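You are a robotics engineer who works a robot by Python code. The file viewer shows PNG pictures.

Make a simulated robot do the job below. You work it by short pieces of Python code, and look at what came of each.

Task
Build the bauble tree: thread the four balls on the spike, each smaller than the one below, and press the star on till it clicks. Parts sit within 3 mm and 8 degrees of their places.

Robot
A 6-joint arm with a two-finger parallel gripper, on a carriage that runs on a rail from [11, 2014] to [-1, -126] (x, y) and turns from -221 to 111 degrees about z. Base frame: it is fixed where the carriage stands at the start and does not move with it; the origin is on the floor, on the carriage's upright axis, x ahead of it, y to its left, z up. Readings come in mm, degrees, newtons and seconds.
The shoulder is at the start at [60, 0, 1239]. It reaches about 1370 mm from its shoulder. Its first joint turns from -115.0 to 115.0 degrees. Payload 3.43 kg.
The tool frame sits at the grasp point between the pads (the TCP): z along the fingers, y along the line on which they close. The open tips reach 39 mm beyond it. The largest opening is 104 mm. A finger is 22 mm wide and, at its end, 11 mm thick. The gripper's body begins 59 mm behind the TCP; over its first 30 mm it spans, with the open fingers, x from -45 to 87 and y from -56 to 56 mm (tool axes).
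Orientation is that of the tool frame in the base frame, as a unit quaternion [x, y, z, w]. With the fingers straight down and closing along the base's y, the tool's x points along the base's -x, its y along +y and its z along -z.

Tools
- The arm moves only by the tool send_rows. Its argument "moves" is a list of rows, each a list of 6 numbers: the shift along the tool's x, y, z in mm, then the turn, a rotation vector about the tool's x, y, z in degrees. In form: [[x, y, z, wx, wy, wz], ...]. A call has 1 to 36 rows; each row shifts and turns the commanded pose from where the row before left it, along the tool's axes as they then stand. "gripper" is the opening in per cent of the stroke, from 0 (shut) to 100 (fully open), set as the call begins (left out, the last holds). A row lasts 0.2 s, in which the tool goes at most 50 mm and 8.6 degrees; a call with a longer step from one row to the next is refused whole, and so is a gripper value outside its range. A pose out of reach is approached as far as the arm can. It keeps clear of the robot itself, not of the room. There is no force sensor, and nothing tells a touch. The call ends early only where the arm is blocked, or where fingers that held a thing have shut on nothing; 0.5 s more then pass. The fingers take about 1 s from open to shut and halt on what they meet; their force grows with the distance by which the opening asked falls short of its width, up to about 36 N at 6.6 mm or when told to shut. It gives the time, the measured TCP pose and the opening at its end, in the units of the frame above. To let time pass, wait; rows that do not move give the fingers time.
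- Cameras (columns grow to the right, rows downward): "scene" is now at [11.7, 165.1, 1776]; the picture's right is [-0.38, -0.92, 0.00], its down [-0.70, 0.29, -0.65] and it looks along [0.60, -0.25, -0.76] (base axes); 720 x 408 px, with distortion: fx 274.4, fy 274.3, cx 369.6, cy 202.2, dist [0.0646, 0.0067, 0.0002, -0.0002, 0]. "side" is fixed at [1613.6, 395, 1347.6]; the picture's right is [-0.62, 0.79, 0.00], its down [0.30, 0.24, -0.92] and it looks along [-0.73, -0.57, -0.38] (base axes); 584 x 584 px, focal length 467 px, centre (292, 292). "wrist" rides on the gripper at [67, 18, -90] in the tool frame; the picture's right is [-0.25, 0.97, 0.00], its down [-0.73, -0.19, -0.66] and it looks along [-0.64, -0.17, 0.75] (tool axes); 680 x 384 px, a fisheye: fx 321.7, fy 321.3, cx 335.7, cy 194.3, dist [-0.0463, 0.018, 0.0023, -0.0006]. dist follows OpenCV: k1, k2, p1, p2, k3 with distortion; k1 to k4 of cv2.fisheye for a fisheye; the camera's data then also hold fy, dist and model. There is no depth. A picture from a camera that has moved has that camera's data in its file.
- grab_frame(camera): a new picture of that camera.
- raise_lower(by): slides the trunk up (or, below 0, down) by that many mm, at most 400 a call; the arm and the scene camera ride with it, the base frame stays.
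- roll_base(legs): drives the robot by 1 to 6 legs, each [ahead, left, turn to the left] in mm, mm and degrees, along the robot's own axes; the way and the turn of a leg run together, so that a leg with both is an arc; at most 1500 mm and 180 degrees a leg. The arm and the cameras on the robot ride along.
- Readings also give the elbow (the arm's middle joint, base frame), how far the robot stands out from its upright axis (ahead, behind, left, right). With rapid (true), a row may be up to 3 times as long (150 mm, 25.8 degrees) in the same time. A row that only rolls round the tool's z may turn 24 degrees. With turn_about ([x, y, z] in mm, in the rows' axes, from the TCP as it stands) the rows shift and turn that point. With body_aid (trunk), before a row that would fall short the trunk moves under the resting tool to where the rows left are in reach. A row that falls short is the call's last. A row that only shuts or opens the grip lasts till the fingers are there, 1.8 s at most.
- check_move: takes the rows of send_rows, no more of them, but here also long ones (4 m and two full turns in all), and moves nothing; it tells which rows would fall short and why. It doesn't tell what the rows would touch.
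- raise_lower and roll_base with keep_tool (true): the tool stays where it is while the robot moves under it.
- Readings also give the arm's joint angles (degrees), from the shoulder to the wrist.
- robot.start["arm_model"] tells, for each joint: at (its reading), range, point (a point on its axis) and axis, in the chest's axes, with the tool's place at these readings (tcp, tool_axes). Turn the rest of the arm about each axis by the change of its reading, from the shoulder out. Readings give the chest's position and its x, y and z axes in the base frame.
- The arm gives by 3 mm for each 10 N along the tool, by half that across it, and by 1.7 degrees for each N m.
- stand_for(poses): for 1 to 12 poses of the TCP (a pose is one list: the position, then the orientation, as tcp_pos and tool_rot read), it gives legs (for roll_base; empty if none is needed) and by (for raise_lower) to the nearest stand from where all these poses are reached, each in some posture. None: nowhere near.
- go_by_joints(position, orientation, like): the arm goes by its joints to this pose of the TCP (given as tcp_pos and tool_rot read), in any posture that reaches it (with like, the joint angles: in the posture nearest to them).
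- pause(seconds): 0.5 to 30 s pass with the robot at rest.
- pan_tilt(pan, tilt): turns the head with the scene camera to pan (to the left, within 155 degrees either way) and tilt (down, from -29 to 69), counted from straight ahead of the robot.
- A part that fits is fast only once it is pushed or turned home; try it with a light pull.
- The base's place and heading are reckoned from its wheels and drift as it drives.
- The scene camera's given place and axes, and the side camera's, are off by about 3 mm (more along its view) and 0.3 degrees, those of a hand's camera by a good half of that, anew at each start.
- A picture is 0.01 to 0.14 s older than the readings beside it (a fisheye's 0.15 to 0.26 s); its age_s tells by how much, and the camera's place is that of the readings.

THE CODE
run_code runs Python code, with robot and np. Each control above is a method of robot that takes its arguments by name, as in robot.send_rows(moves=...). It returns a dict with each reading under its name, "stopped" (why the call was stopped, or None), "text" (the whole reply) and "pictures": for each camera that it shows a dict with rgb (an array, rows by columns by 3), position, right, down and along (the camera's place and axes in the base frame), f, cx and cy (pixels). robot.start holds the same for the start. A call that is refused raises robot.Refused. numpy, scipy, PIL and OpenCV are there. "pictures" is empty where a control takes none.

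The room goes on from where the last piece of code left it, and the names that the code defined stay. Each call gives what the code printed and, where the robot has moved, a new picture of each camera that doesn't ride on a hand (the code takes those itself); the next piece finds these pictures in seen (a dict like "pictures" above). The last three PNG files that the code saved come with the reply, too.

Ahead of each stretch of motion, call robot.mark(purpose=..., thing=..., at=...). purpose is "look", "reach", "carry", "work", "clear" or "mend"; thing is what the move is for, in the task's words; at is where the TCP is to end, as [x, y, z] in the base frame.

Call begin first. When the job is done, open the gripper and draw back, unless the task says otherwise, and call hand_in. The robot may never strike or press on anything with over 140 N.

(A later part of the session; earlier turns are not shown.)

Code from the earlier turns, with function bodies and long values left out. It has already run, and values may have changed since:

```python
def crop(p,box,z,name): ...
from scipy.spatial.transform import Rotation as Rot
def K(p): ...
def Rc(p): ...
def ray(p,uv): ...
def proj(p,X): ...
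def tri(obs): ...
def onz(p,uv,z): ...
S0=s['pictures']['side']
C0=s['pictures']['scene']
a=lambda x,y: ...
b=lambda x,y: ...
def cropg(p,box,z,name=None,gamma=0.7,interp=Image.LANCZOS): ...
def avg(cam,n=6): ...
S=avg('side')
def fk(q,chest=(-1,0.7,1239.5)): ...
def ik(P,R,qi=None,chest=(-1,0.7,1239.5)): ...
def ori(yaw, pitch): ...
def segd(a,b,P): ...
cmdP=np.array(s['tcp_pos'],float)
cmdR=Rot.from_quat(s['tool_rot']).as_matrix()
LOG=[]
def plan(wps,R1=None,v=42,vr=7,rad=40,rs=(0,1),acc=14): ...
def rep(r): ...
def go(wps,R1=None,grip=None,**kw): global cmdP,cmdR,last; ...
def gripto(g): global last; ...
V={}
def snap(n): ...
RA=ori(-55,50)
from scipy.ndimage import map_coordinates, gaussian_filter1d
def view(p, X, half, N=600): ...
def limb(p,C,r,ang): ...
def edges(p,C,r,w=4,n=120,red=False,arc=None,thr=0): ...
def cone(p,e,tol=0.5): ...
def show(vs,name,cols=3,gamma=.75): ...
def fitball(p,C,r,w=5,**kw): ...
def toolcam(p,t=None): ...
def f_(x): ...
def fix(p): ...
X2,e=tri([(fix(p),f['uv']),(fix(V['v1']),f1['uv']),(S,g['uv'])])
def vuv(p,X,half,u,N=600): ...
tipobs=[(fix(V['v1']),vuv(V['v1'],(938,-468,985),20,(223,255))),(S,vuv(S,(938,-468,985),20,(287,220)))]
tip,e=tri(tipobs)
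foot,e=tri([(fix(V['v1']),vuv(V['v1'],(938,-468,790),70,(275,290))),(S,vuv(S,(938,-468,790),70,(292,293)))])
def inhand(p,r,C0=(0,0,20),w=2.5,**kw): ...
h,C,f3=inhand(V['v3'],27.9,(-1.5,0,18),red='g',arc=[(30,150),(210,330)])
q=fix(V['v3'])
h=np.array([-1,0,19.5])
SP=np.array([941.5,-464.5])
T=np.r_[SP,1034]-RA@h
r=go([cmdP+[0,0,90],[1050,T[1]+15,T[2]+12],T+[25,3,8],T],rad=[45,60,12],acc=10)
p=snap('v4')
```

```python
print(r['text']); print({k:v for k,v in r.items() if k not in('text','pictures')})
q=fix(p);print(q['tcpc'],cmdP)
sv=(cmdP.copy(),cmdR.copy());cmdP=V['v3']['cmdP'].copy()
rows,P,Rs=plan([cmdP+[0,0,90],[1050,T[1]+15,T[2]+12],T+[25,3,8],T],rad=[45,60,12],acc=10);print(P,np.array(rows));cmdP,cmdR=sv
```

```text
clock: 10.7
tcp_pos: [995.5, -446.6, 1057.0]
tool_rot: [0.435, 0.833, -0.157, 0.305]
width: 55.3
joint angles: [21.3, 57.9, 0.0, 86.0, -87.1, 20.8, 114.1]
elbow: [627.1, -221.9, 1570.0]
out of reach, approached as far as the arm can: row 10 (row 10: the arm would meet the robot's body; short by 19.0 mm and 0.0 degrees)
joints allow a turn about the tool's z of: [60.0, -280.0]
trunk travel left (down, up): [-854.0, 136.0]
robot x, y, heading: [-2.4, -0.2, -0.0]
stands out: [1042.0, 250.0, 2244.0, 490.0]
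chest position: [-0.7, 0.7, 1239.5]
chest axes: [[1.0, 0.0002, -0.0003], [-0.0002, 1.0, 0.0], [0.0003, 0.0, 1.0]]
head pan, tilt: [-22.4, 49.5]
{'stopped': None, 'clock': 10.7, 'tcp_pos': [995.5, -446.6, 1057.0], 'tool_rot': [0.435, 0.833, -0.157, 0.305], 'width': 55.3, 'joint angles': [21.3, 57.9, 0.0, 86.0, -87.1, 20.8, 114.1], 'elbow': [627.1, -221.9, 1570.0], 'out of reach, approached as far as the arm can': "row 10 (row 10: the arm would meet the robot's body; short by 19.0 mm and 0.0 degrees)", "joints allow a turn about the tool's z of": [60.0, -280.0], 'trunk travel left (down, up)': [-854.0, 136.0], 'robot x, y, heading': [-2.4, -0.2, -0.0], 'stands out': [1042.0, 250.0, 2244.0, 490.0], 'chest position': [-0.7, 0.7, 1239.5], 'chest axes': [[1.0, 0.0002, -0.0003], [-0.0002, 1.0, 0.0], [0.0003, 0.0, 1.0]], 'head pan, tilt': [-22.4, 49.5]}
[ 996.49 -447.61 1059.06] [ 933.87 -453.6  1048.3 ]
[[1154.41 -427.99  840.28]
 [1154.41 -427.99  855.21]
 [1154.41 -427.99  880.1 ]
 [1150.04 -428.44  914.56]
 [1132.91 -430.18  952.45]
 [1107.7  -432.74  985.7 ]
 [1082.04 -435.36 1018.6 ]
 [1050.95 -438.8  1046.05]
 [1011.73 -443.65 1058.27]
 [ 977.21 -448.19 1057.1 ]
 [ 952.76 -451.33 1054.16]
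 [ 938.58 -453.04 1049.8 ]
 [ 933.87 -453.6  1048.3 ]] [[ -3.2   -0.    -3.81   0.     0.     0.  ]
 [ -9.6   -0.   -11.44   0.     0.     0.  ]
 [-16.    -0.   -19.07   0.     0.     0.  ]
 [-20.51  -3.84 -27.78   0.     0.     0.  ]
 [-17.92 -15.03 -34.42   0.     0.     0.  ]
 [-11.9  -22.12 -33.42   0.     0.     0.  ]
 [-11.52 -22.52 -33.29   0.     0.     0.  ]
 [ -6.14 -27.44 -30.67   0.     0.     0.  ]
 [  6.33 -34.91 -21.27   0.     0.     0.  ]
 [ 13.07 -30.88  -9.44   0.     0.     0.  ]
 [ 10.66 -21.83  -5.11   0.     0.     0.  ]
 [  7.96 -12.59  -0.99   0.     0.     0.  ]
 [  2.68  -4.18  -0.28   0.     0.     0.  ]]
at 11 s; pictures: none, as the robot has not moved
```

```python
cmdP=P[9]+(P[8]-P[9])/np.linalg.norm(P[8]-P[9])*19.0; print(cmdP)
def chk(poses):
    rows=[];p_,r_=cmdP,cmdR
    for Pn,Rn in poses:
        Pn=np.array(Pn,float);rows.append([float(x) for x in np.r_[r_.T@(Pn-p_),np.degrees(Rot.from_matrix(r_.T@Rn).as_rotvec())]]);p_,r_=Pn,Rn
    return robot.check_move(moves=rows)['text']
print('zero',chk([(cmdP,cmdR)]))
for d in [(-3,0,0),(-10,0,0),(-30,0,0),(5,0,0),(0,0,-20),(0,0,20),(0,20,0),(0,-20,0)]: print(d,chk([(cmdP+d,cmdR)]))
for yaw in (-85,-75,-65,-55,-45,-35,-25,-10,0):
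    R=ori(yaw,50); print(yaw,chk([(np.r_[SP,z]-R@h,R) for z in (1034,980,900,815)]))
```

```text
[ 996.04 -445.71 1057.74]
zero every row is in reach
(-3, 0, 0) every row is in reach
(-10, 0, 0) would fall short: row 1 (row 1: the arm would meet the robot's body; short by 9.0 mm and 0.0 degrees; no clear posture reaches the last pose from here; it does with the tool turned by [-7.0, 9.0, -10.0] degrees about the base axes; with body_aid the robot looks for a place from which the rows are in reach)
(-30, 0, 0) would fall short: row 1 (row 1: the arm would meet the robot's body; short by 29.0 mm and 0.0 degrees; no clear posture reaches the last pose from here; it does with the tool turned by [-7.0, 9.0, -10.0] degrees about the base axes; with body_aid the robot looks for a place from which the rows are in reach)
(5, 0, 0) every row is in reach
(0, 0, -20) every row is in reach
(0, 0, 20) every row is in reach
(0, 20, 0) every row is in reach
(0, -20, 0) would fall short: row 1 (row 1: the arm would meet the robot's body; short by 20.0 mm and 0.0 degrees; no clear posture reaches the last pose from here; it does with the tool turned by [-7.0, 9.0, -10.0] degrees about the base axes; with body_aid the robot looks for a place from which the rows are in reach)
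-85 every row is in reach
-75 every row is in reach
-65 would fall short: row 1, 2, 3, 4 (row 1: the arm would meet the robot's body; short by 58.0 mm and 9.0 degrees; no clear posture reaches the last pose from here; it does with the tool turned by [-5.0, 10.0, -10.0] degrees about the base axes; with body_aid the robot looks for a place from which the rows are in reach)
-55 would fall short: row 1, 2, 3, 4 (row 1: the arm would meet the robot's body; short by 64.0 mm and 0.0 degrees; no clear posture reaches the last pose from here; it does with the tool turned by [-7.0, 9.0, -10.0] degrees about the base axes; with body_aid the robot looks for a place from which the rows are in reach)
-45 would fall short: row 1, 2, 3, 4 (row 1: the arm would meet the robot's body; short by 66.0 mm and 10.0 degrees; no clear posture reaches the last pose from here; it does with the tool turned by [-16.0, 16.0, -19.0] degrees about the base axes; with body_aid the robot looks for a place from which the rows are in reach)
-35 would fall short: row 1, 2, 3, 4 (row 1: the arm would meet the robot's body; short by 68.0 mm and 20.0 degrees; no clear posture reaches the last pose from here; it does with the tool turned by [-19.0, 13.0, -19.0] degrees about the base axes; with body_aid the robot looks for a place from which the rows are in reach)
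-25 would fall short: row 1, 2, 3, 4 (row 1: the arm would meet the robot's body; short by 69.0 mm and 29.0 degrees; no clear posture reaches the last pose from here; it does with the tool turned by [-21.0, 10.0, -19.0] degrees about the base axes; with body_aid the robot looks for a place from which the rows are in reach)
-10 would fall short: row 1, 2, 3, 4 (row 1: the arm would meet the robot's body; short by 71.0 mm and 46.0 degrees; no clear posture reaches the last pose from here; with body_aid the robot looks for a place from which the rows are in reach)
0 would fall short: row 1, 2, 3, 4 (row 1: the arm would meet the robot's body; short by 71.0 mm and 55.0 degrees; no clear posture reaches the last pose from here; with body_aid the robot looks for a place from which the rows are in reach)
at 11 s; pictures: scene, side
```

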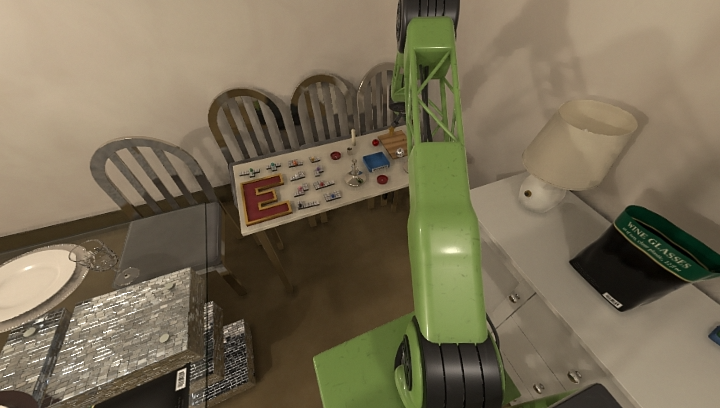

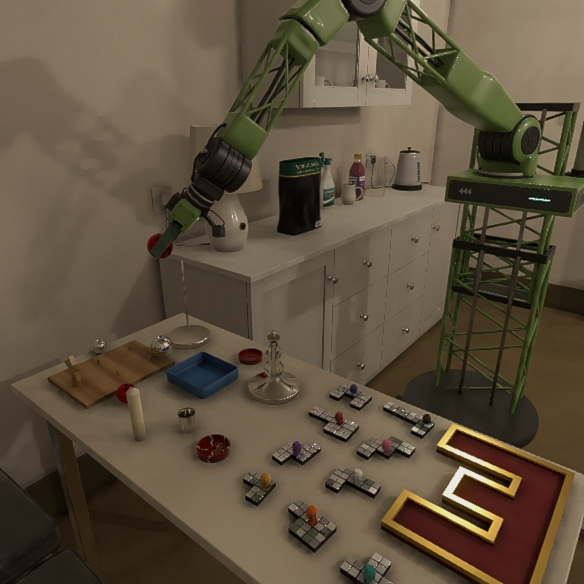

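```python
def pose(c,R,d=22): return [float(x) for x in np.r_[np.array(c)-R[:,2]*d,Rot.from_matrix(R).as_quat()]]
ps=[pose(np.r_[SP,1040],RA),pose(np.r_[SP,815],RA),pose((1046,-438,813),RA),pose((1195,-358,798),ori(-45,50)),pose((1116,-587,795),ori(-75,50)),pose((1116,-587,1040),ori(-75,50)),pose((1234,-481,835),ori(0,50)),pose((1234,-481,1050),ori(0,50)),pose(np.r_[SP,1030],ori(0,50))]
print(robot.stand_for(poses=ps))
print(robot.stand_for(poses=ps[:6]))
for yaw in (-90,-80,-70):
  for pit in (20,35,50): print(yaw,pit,robot.stand_for(poses=[pose((1234,-481,832),ori(yaw,pit),26)])['text'])
# sideboard front
print(tri([(S0,(252,277)),(C0,(457,194))]), onz(S0,(441,320),60), onz(S0,(404,392),60),onz(S0,(538,425),60))
print(tri([(fix(V['v4']),vuv(fix(V['v4']),np.r_[SP,1015],55,(408,516),800)),tipobs[1]]))
```

```text
{'stopped': None, 'text': 'legs: [[-0.7, -122.4, 0.0], [0.0, 0.0, -15.0]]\nby: -100.0', 'legs': [[-0.7, -122.4, 0.0], [0.0, 0.0, -15.0]], 'by': -100.0, 'pictures': {}}
{'stopped': None, 'text': 'legs: [[-0.7, -122.4, 0.0]]\nby: -100.0', 'legs': [[-0.7, -122.4, 0.0]], 'by': -100.0, 'pictures': {}}
-90 20 legs: None
by: None
-90 35 legs: None
by: None
-90 50 legs: None
by: None
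-80 20 legs: None
by: None
-80 35 legs: None
by: None
-80 50 legs: None
by: None
-70 20 legs: None
by: None
-70 35 legs: None
by: None
-70 50 legs: None
by: None
(array([ 638.66, -522.36,  846.82]), [array([-0.32, -0.31]), array([-0.17,  0.27])]) [-1054.01  -497.27    60.  ] [-187.5  -336.23   60.  ] [-315.15  222.08   60.  ]
(array([ 939.7 , -467.95,  991.49]), [array([-0.46, -1.51]), array([-0.22, -0.21])])
at 11 s; pictures: scene, side
```

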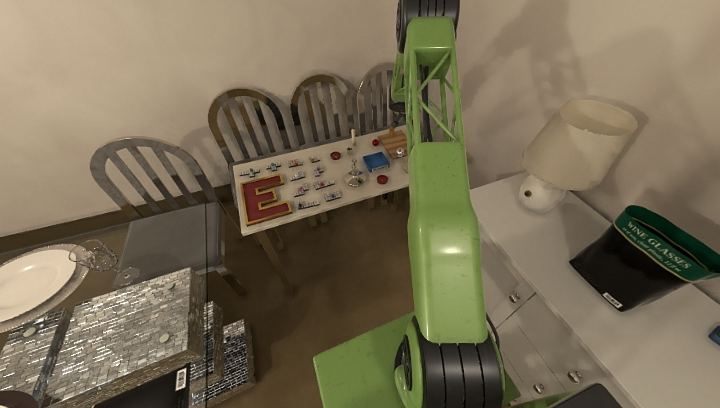

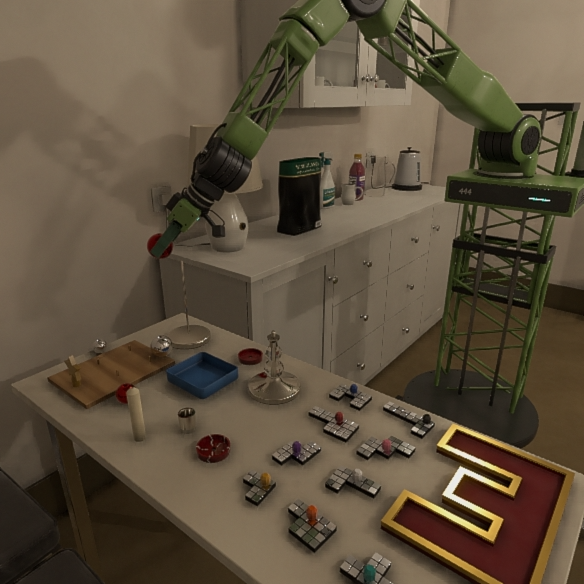

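```python
robot.mark(purpose='carry',thing='largest ball (red)',at=list(np.r_[SP,820]-RA@h))
r=robot.roll_base(legs=[[-0.7,-122.4,0],[0,0,-15]],keep_tool=True);last=r;print(r['text']);rep(r)
p=snap('v5'); q=fix(p);print(q['tcpc'])
show([view(fix(V['v4']),np.r_[SP,1005],40,600),view(q,np.r_[SP,1005],40,600),view(V['v4']['side'],np.r_[985,-460,1025],70,600),view(p['side'],np.r_[985,-460,1025],70,600)],'b.png',2)
print(p['side']['position'],p['side']['along'])
for yaw in (-65,-55,-45):
    R=ori(yaw,50); print(yaw,chk([(np.r_[SP,z]-R@h,R) for z in (1034,980,900,810)]))
```

```text
clock: 16.5
tcp_pos: [998.9, -435.5, 1058.1]
tool_rot: [0.43, 0.836, -0.153, 0.304]
width: 55.3
joint angles: [-2.3, 55.8, 0.0, 92.0, -89.5, 25.2, 124.1]
elbow: [640.7, -263.5, 1588.5]
trunk travel left (down, up): [-854.0, 136.0]
robot x, y, heading: [-2.9, -121.7, -14.8]
stands out: [1092.0, 718.0, 2325.0, 260.0]
chest position: [-1.0, -121.6, 1239.0]
chest axes: [[0.9674, -0.2532, -0.0001], [0.2532, 0.9674, 0.0], [0.0001, 0.0, 1.0]]
head pan, tilt: [-22.4, 49.5]
stopped None t 16.5 tcp [998.9, -435.5, 1058.1] meas-cmd [ 2.86 10.21  0.36] rot err [ 0.35 -0.15  0.68] w 55.3 q [-2.3, 55.8, 0.0, 92.0, -89.5, 25.2, 124.1] chest [-1.0, -121.6, 1239.0]
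[1000.81 -437.58 1060.44]
[1613.6  395.  1347.6] [-0.73 -0.57 -0.38]
-65 every row is in reach
-55 every row is in reach
-45 every row is in reach
at 16 s; pictures: scene, side, b.png
```

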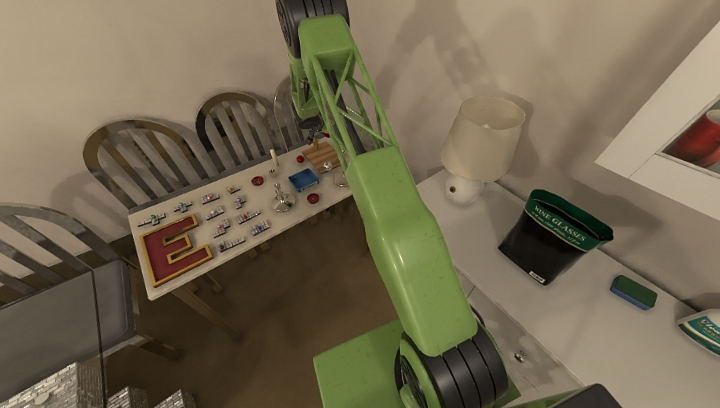

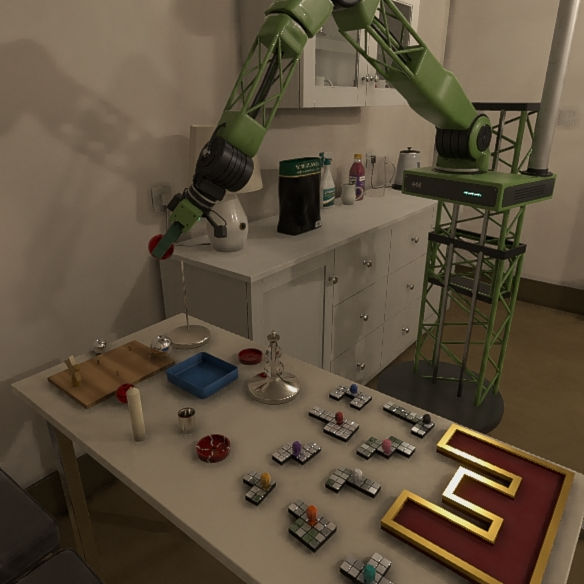

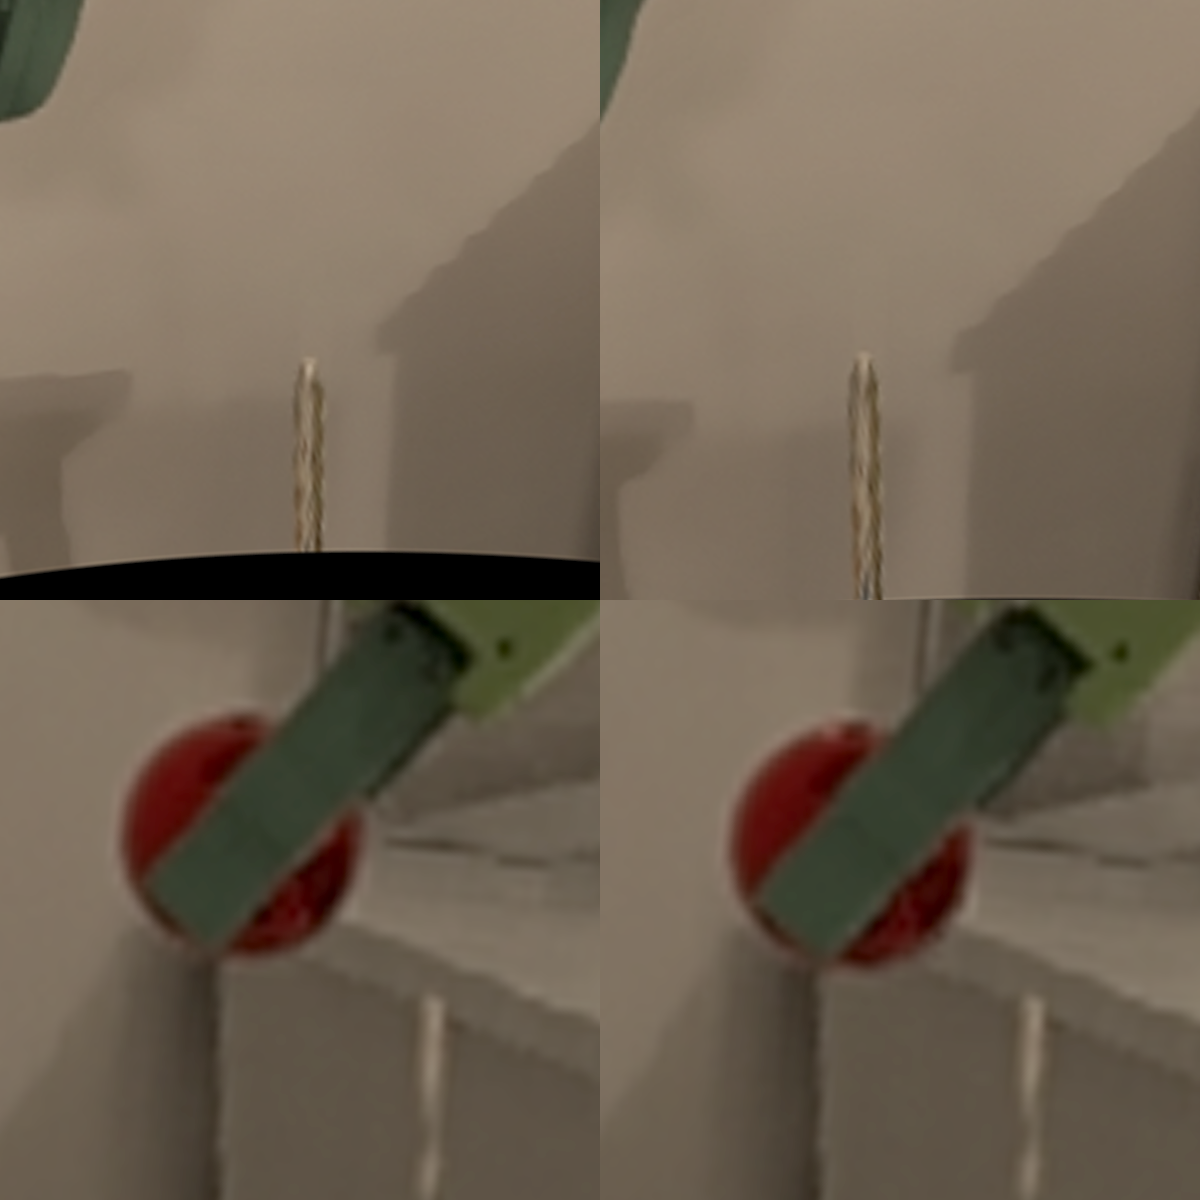

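```python
print(np.degrees(Rot.from_matrix(q['Rt']@RA.T).as_rotvec()))
cmdP=(p['tcp']+q['tcpc'])/2; cmdR=ori(-54.4,50)
def go(wps,R1=None,grip=None,**kw):
    global cmdP,cmdR,last
    rows,P,Rs=plan(wps,R1,**kw)
    assert len(rows)<=36,len(rows)
    t=robot.check_move(moves=rows)['text']; assert t.startswith('every row'),t
    r=robot.send_rows(moves=rows,**({} if grip is None else {'gripper':grip}))
    cmdP,cmdR=P[-1].copy(),Rs[-1].copy(); last=r; LOG.append((cmdP.copy(),cmdR.copy(),r)); rep(r)
    if r['stopped'] or 'short' in r['text']: print('!!!',r['text'])
    return r
SP=np.array([946,-465.5])
T=np.r_[SP,1031]-RA@h
r=go([T+[18,6,7],T],RA,v=30,acc=10,rad=15)
p=snap('v6');q=fix(p);print(q['tcpc']-cmdP)
show([view(q,np.r_[SP,1018],50,800),view(p['side'],np.r_[SP,1018],50,800)],'b.png')
```

```text
[ 0.15 -0.06  0.7 ]
stopped None t 17.7 tcp [937.9, -453.9, 1044.3] meas-cmd [-0.47  0.7  -1.  ] rot err [ 0.23 -0.17  0.22] w 55.3 q [-0.3, 54.3, 0.0, 100.3, -105.4, 25.4, 140.3] chest [-1.0, -121.5, 1239.0]
[ 0.07 -0.49  0.05]
at 18 s; pictures: scene, side, b.png
```

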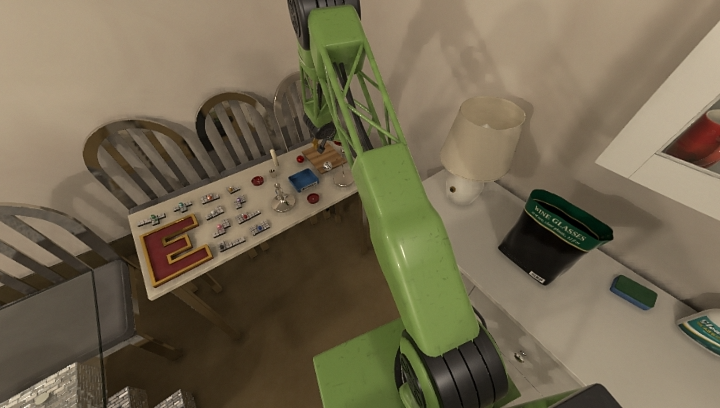

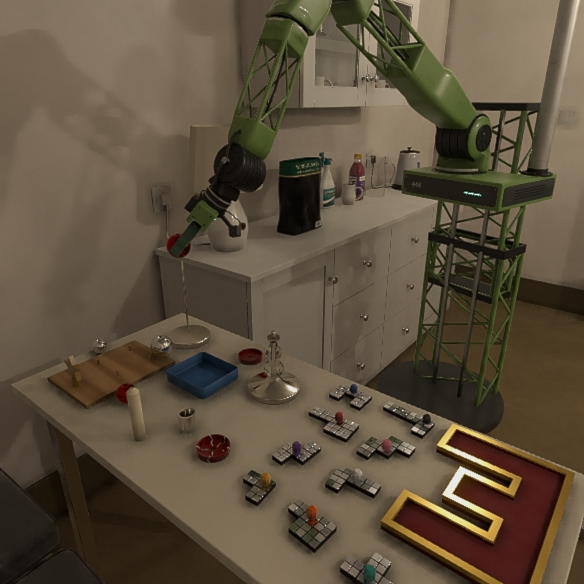

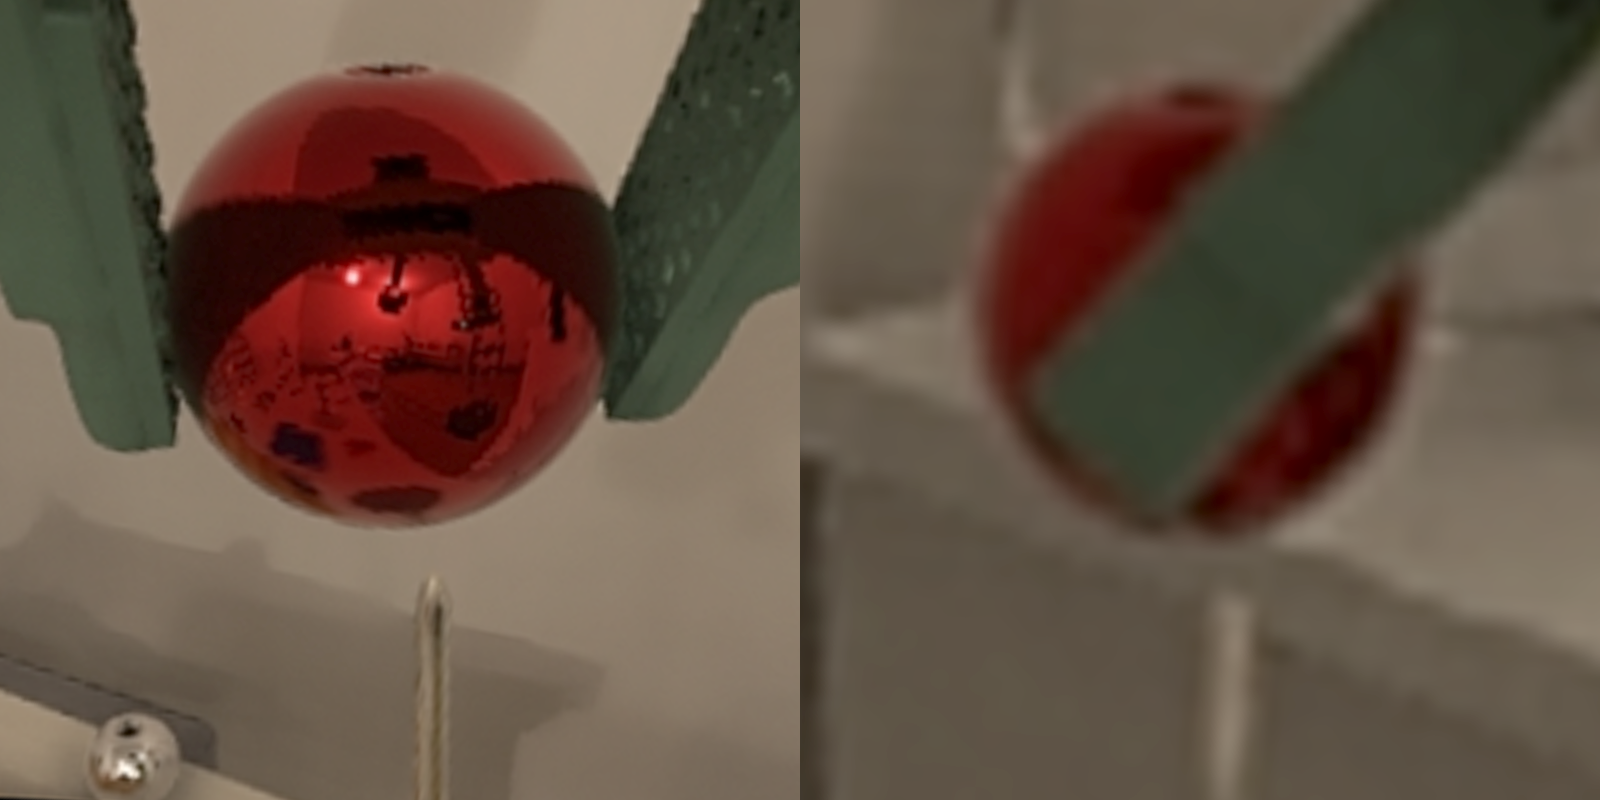

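```python
def perp(p,X):
    d=np.array(X)[:2]-p['position'][:2];D=np.linalg.norm(d);return np.array([d[1],-d[0]])/D,D   # to the right
def lat(p,d,X):
    n,D=perp(p,X);f=np.array([-n[1],n[0]]);return (d[...,:2]@n)/(d[...,:2]@f)*D
def strip(p,xy,z0,z1,half=8,res=10):
    n,D=perp(p,xy);u=np.arange(-half*res,half*res+1)/res;zs=np.arange(z1,z0,-0.5)
    Pp=np.zeros((len(zs),len(u),3));Pp[...,:2]=np.array(xy)[:2]+u[None,:,None]*n;Pp[...,2]=zs[:,None]
    uv=proj(p,Pp.reshape(-1,3));im=np.stack([map_coordinates(p['rgb'][...,k].astype(float),[uv[:,1],uv[:,0]],order=3,mode='nearest') for k in range(3)],-1).reshape(len(zs),len(u),3)
    return u,im
def spikelat(p,xy,z0,z1,half=12,w=3.2):
    u,im=strip(p,xy,z0,z1,half);pr=im.mean(0);g=np.linalg.norm(gaussian_filter1d(pr,2,axis=0,order=1),axis=1)
    k=int(w*10);sc=[(g[i-k:i+k+1]*g[i-k:i+k+1][::-1]).sum() for i in range(k,len(u)-k)]
    return u[k+np.argmax(sc)]
SPs=np.array([940,-467.5])
for z0,z1 in [(965,985),(950,985),(920,950),(880,920),(840,880),(805,840)]:
    u,im=strip(S,SPs,z0,z1,8);pr=im.mean((0,2));pr=pr-np.interp(u,[-7,7],[pr[:20].mean(),pr[-20:].mean()]);w_=np.clip(abs(pr)-.3*abs(pr).max(),0,None)
    print(z0,z1,spikelat(S,SPs,z0,z1,w=4.5),(w_@u/w_.sum()).round(2))
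hh,C,fw=inhand(p,27.9,(-1.5,0,20),red='g',arc=[(30,150),(215,325)]);print(hh,C,fw['n'])
fs=fitball(p['side'],np.r_[SP,1031],27.5,4,red='g',arc=[(75,205),(268,365)]);print(fs['r'],fs['n'],fs['C'])
print('wrist ball',lat(q,fw['d'],SP),'spike',spikelat(q,SP,965,982))
print('side ball',lat(S,fs['d'],SPs),'spike',spikelat(p['side'],SPs,950,985,w=4.5))
q5=fix(V['v5']);l5=spikelat(q5,SP,968,984);l6=spikelat(q,SP,965,982)
print('stereo',SP+np.linalg.solve([perp(q5,SP)[0],perp(q,SP)[0]],[l5,l6]))
print(tri([(q5,vuv(q5,(941.5,-464.5,1005),40,(264,352))),(q,vuv(q,np.r_[SP,1018],50,(434,575),800))]))
show([fw['v'],fs['v']],'a.png')
```

```text
965 985 0.4 0.36
950 985 0.4 0.4
920 950 -0.1 -0.1
880 920 0.4 -1.09
840 880 -0.2 -0.23
805 840 -0.5 -0.45
[-2.42  0.66 22.05] [ 948.28 -467.77 1030.01] 70
27.43970053300575 77 [ 946.46 -465.29 1029.46]
wrist ball -1.0039316727176395 spike 5.2
side ball -3.7519600610652657 spike 0.3
stereo [ 945.57 -476.31]
(array([ 945.79, -476.78,  987.05]), [array([ 0.09, -1.69]), array([-0.16,  1.72])])
at 18 s; pictures: a.png
```

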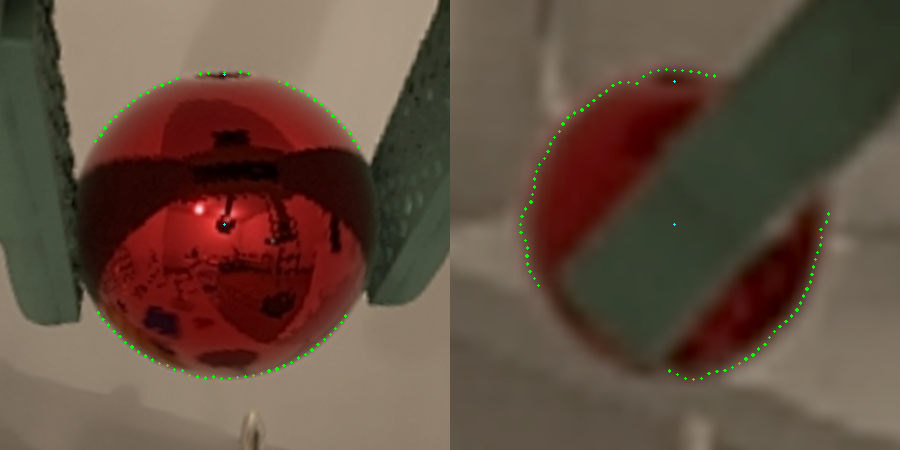

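```python
def offs(q,dw,ds): return np.linalg.solve([perp(q,SP)[0],perp(S,SPs)[0]],[dw,ds])
d=offs(q,5.6,4.05);print(d);SP=SP+d
r=go([cmdP+np.r_[d,-5]],v=10,acc=5)
p=snap('v7');q=fix(p);print(q['tcpc']-cmdP)
hh,C,fw=inhand(p,27.9,(-1.5,0,20),red='g',arc=[(30,150),(215,255),(285,325)])
fs=fitball(p['side'],np.r_[SPs,1025],27.5,4,red='g',arc=[(75,205),(285,365)]);print(fs['r'],fs['n'],fs['C'])
print('wrist ball',lat(q,fw['d'],SP),'spike',spikelat(q,SP,972,985))
print('side ball',lat(S,fs['d'],SPs),'spike',spikelat(p['side'],SPs,950,985,w=4.5))
show([view(q,np.r_[SP,1013],50,800),view(p['side'],np.r_[SPs,1013],50,800)],'b.png')
```

```text
[-5.82 -0.87]
stopped None t 18.3 tcp [932.9, -457.0, 1040.8] meas-cmd [ 0.35 -1.52  0.5 ] rot err [ 0.23 -0.17  0.22] w 55.3 q [-0.1, 54.4, 0.0, 101.0, -107.1, 25.6, 142.0] chest [-1.0, -121.5, 1239.0]
[ 2.05 -0.81  0.82]
27.411695206005085 71 [ 940.67 -468.05 1025.07]
wrist ball -2.628450958781318 spike -1.5
side ball -0.864170600476124 spike 0.3
at 18 s; pictures: scene, side, b.png
```

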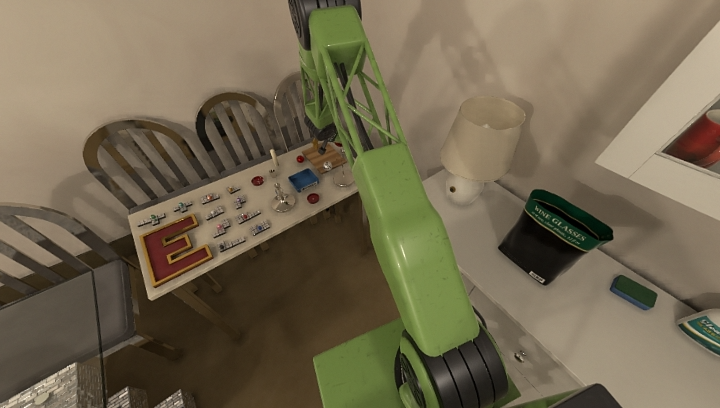

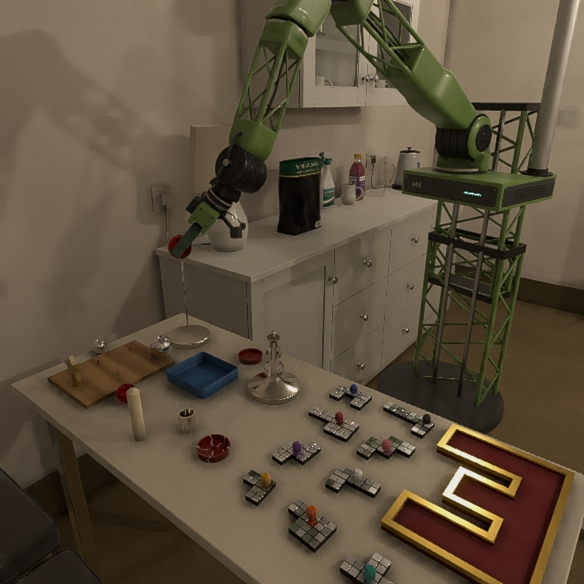

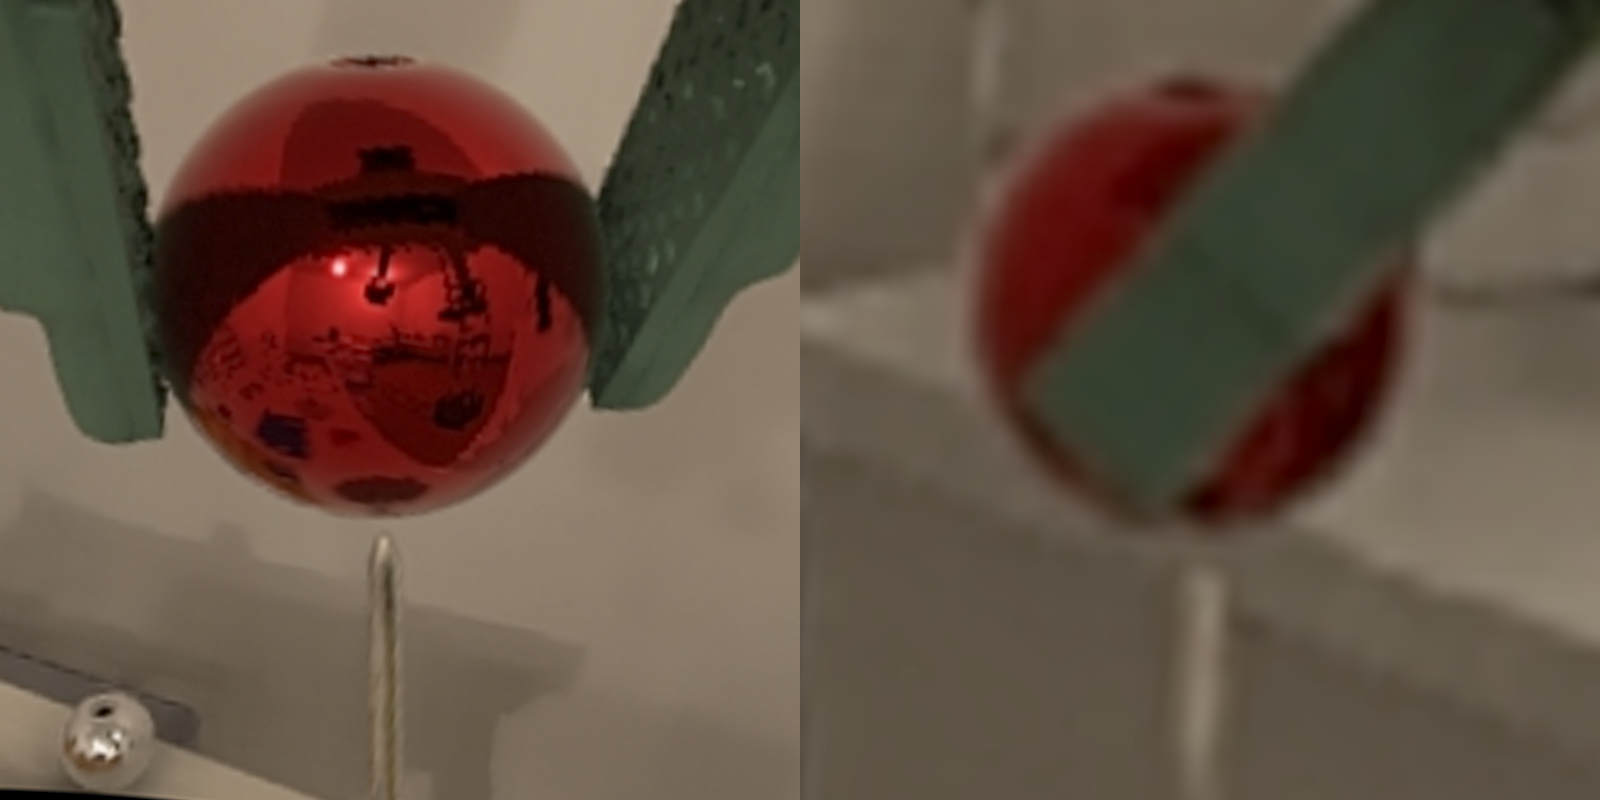

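```python
r=go([cmdP+[-.6,.3,-3],cmdP+[-.6,.3,-22]],v=7,acc=4,rad=2)
p=snap('v8');q=fix(p);print(q['tcpc']-cmdP)
hh,C,fw=inhand(p,27.9,(-1.5,0,20),red='g',arc=[(30,150),(215,255),(285,325)]);print(hh)
fs=fitball(p['side'],np.r_[SPs,1003],27.5,4,red='g',arc=[(75,205),(285,365)]);print(fs['r'],fs['n'],fs['C'])
print('wrist ball',lat(q,fw['d'],SP),'spike',spikelat(q,SP,945,962))
print('side ball',lat(S,fs['d'],SPs),'spike',spikelat(p['side'],SPs,920,965,w=4.5),spikelat(S,SPs,920,965,w=4.5))
show([view(q,np.r_[SP,990],50,800),view(p['side'],np.r_[SPs,990],50,800)],'b.png')
```

```text
stopped None t 19.8 tcp [930.4, -456.2, 1017.2] meas-cmd [-1.55 -1.02 -1.1 ] rot err [ 0.27 -0.32  0.28] w 55.3 q [-0.1, 55.9, 0.0, 101.1, -110.8, 26.1, 146.1] chest [-0.9, -121.5, 1239.0]
[1.27 0.25 0.03]
[-2.53  0.63 22.14]
27.363199771468675 71 [ 939.25 -466.95 1003.08]
wrist ball -2.0273410705175317 spike -2.0
side ball 0.9340657605739879 spike -0.2 0.2
at 20 s; pictures: scene, side, b.png
```

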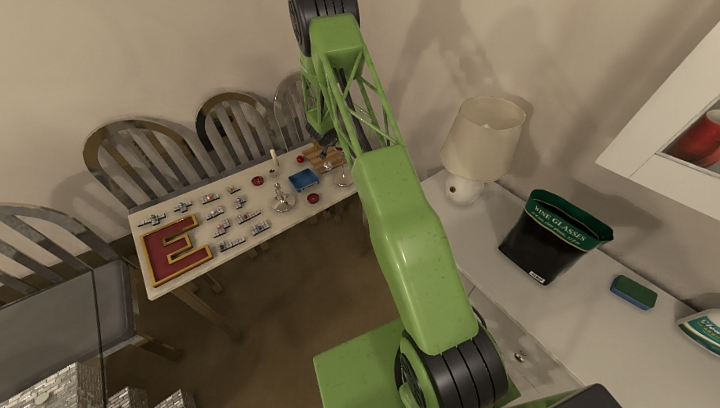

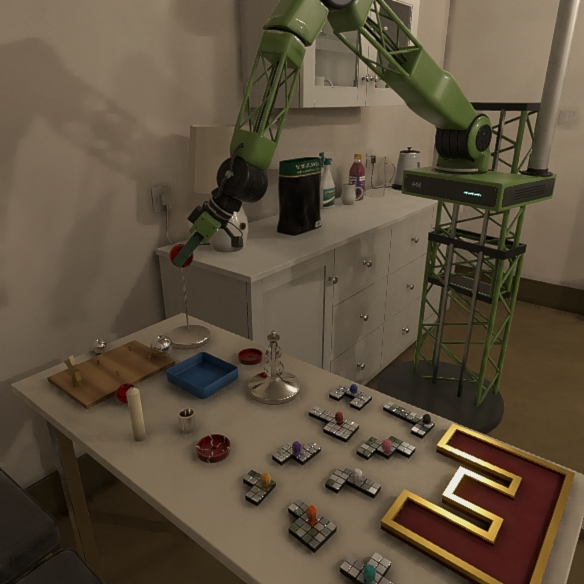

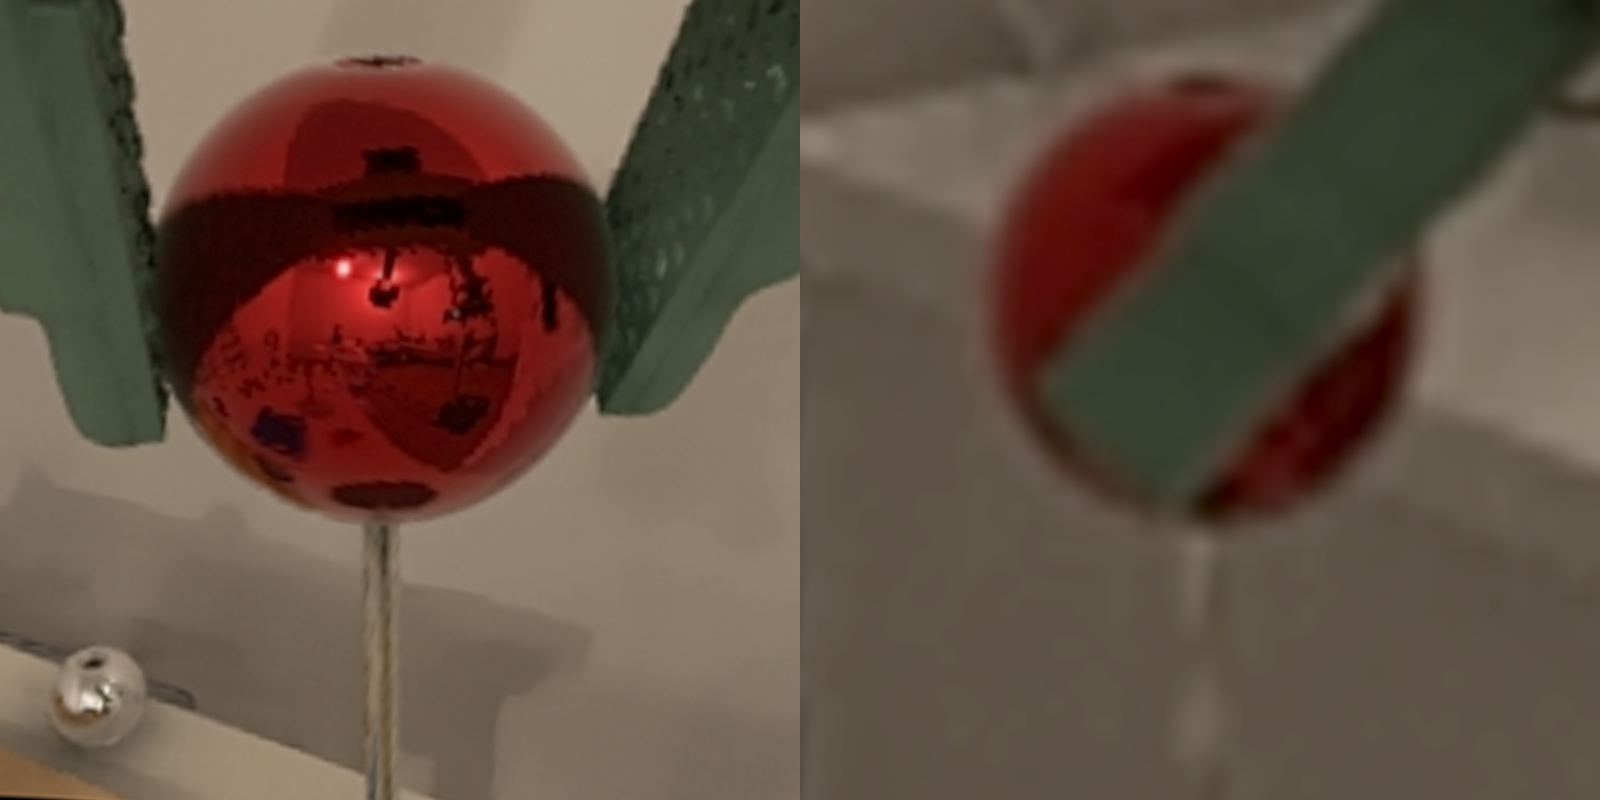

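```python
r=go([cmdP+[.2,-.9,-181]],v=18,acc=6)
p=snap('v9');q=fix(p);print(q['tcpc']-cmdP)
hh,C,fw=inhand(p,27.9,(-1.5,0,20),red='g',arc=[(30,75),(105,150),(215,255),(285,325)]);print(hh)
fs=fitball(p['side'],np.r_[SPs,822],27.5,4,red='g',arc=[(75,205),(285,365)]);print(fs['r'],fs['n'],fs['C'])
print('wrist ball',lat(q,fw['d'],SP),'spike',spikelat(q,SP,855,870))
print('side ball',lat(S,fs['d'],SPs),'spike',spikelat(p['side'],SPs,955,985,w=4.5),spikelat(S,SPs,955,985,w=4.5))
an=np.linspace(0,2*np.pi,60);circ=lambda c,r_:np.array(c)+r_*np.c_[np.cos(an),np.sin(an),0*an]
v=view(p['side'],np.r_[SPs,810],70,800);v['ov']=[(circ(np.r_[SPs,792],55),'lime')]
show([view(q,np.r_[SP,820],70,800),v],'b.png')
```

```text
stopped None t 22.8 tcp [931.5, -455.6, 842.4] meas-cmd [-0.65  0.48  5.1 ] rot err [-0.12 -0.69  0.08] w 55.3 q [-0.2, 69.4, 0.0, 96.5, -125.3, 30.7, 162.6] chest [-2.3, -121.4, 1238.7]
[ 0.7  -1.5   5.93]
[-2.64  0.58 22.07]
27.91245242727827 63 [ 938.29 -468.83  826.4 ]
wrist ball -0.44646270917234376 spike -1.0
side ball 0.5235823466921962 spike -0.2 0.4
at 23 s; pictures: scene, side, b.png
```

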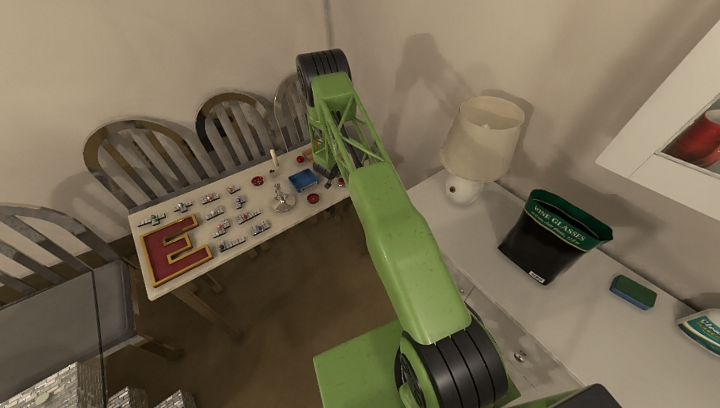

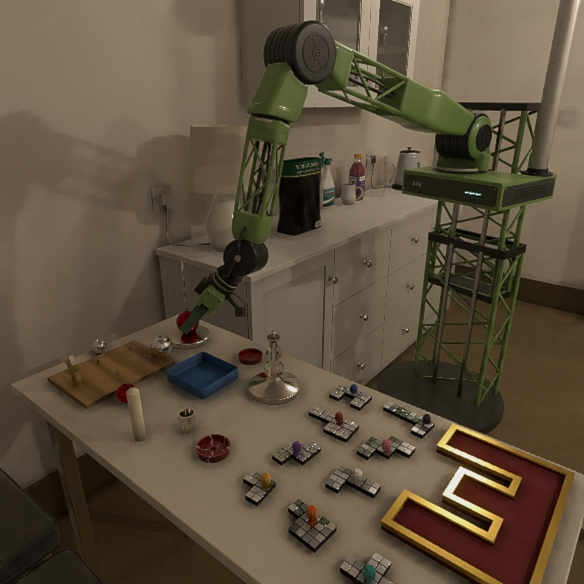

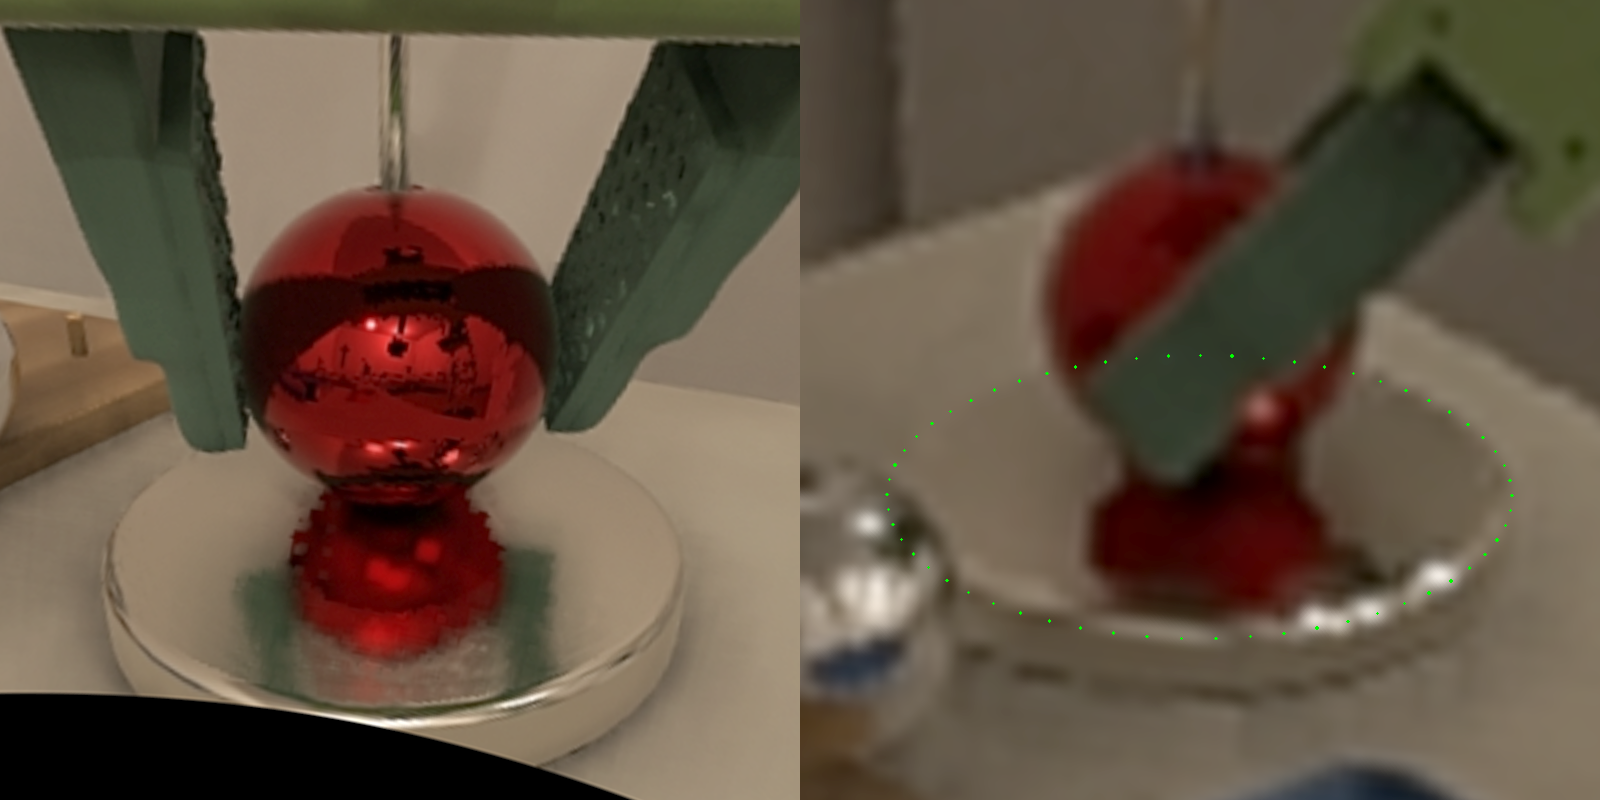

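```python
vs=[];ob=[]
for n in ('v1','v2','v3'):
    q=fix(V[n]);f=fitball(q,(1048,-437,815),24.5,4);ob.append((q,f['uv']));vs.append(f['v']);print(n,f['C'],f['r'],f['n'])
sil,e=tri(ob);print('silver',sil,e)
ob=[]
for n in ('v1','v7','v8'):
    q=fix(V[n]);f=fitball(q,(1118,-585,795),16.3,5);ob.append((q,f['uv']));vs.append(f['v']);print(n,f['C'],f['r'],f['n'],onz(q,f['uv'],795))
sm,e=tri(ob);print('small',sm,e)
show(vs,'a.png')
cropg(V['v9'],(0,0,680,384),2.4,None).rotate(180).save('b.png')
```

```text
v1 [1048.66 -437.22  815.5 ] 24.539563985806037 92
v2 [1051.53 -438.05  814.96] 23.899658057408985 76
v3 [1052.26 -439.04  814.44] 24.310552250884403 59
silver [1050.26 -442.12  812.46] [array([0.23, 0.65]), array([-0.16, -0.13]), array([-0.73, -1.73])]
v1 [1118.01 -584.36  793.91] 16.182447829703847 68 [1117.32 -582.46  795.  ]
v7 [1116.58 -587.95  796.31] 16.72821101999781 93 [1117.67 -589.02  795.  ]
v8 [1117.55 -586.79  796.25] 16.69725610408729 99 [1118.66 -587.93  795.  ]
small [1121.23 -591.8   790.68] [array([0.44, 0.59]), array([ 0.31, -0.48]), array([-0.89, -0.34])]
at 23 s; pictures: a.png, b.png
```

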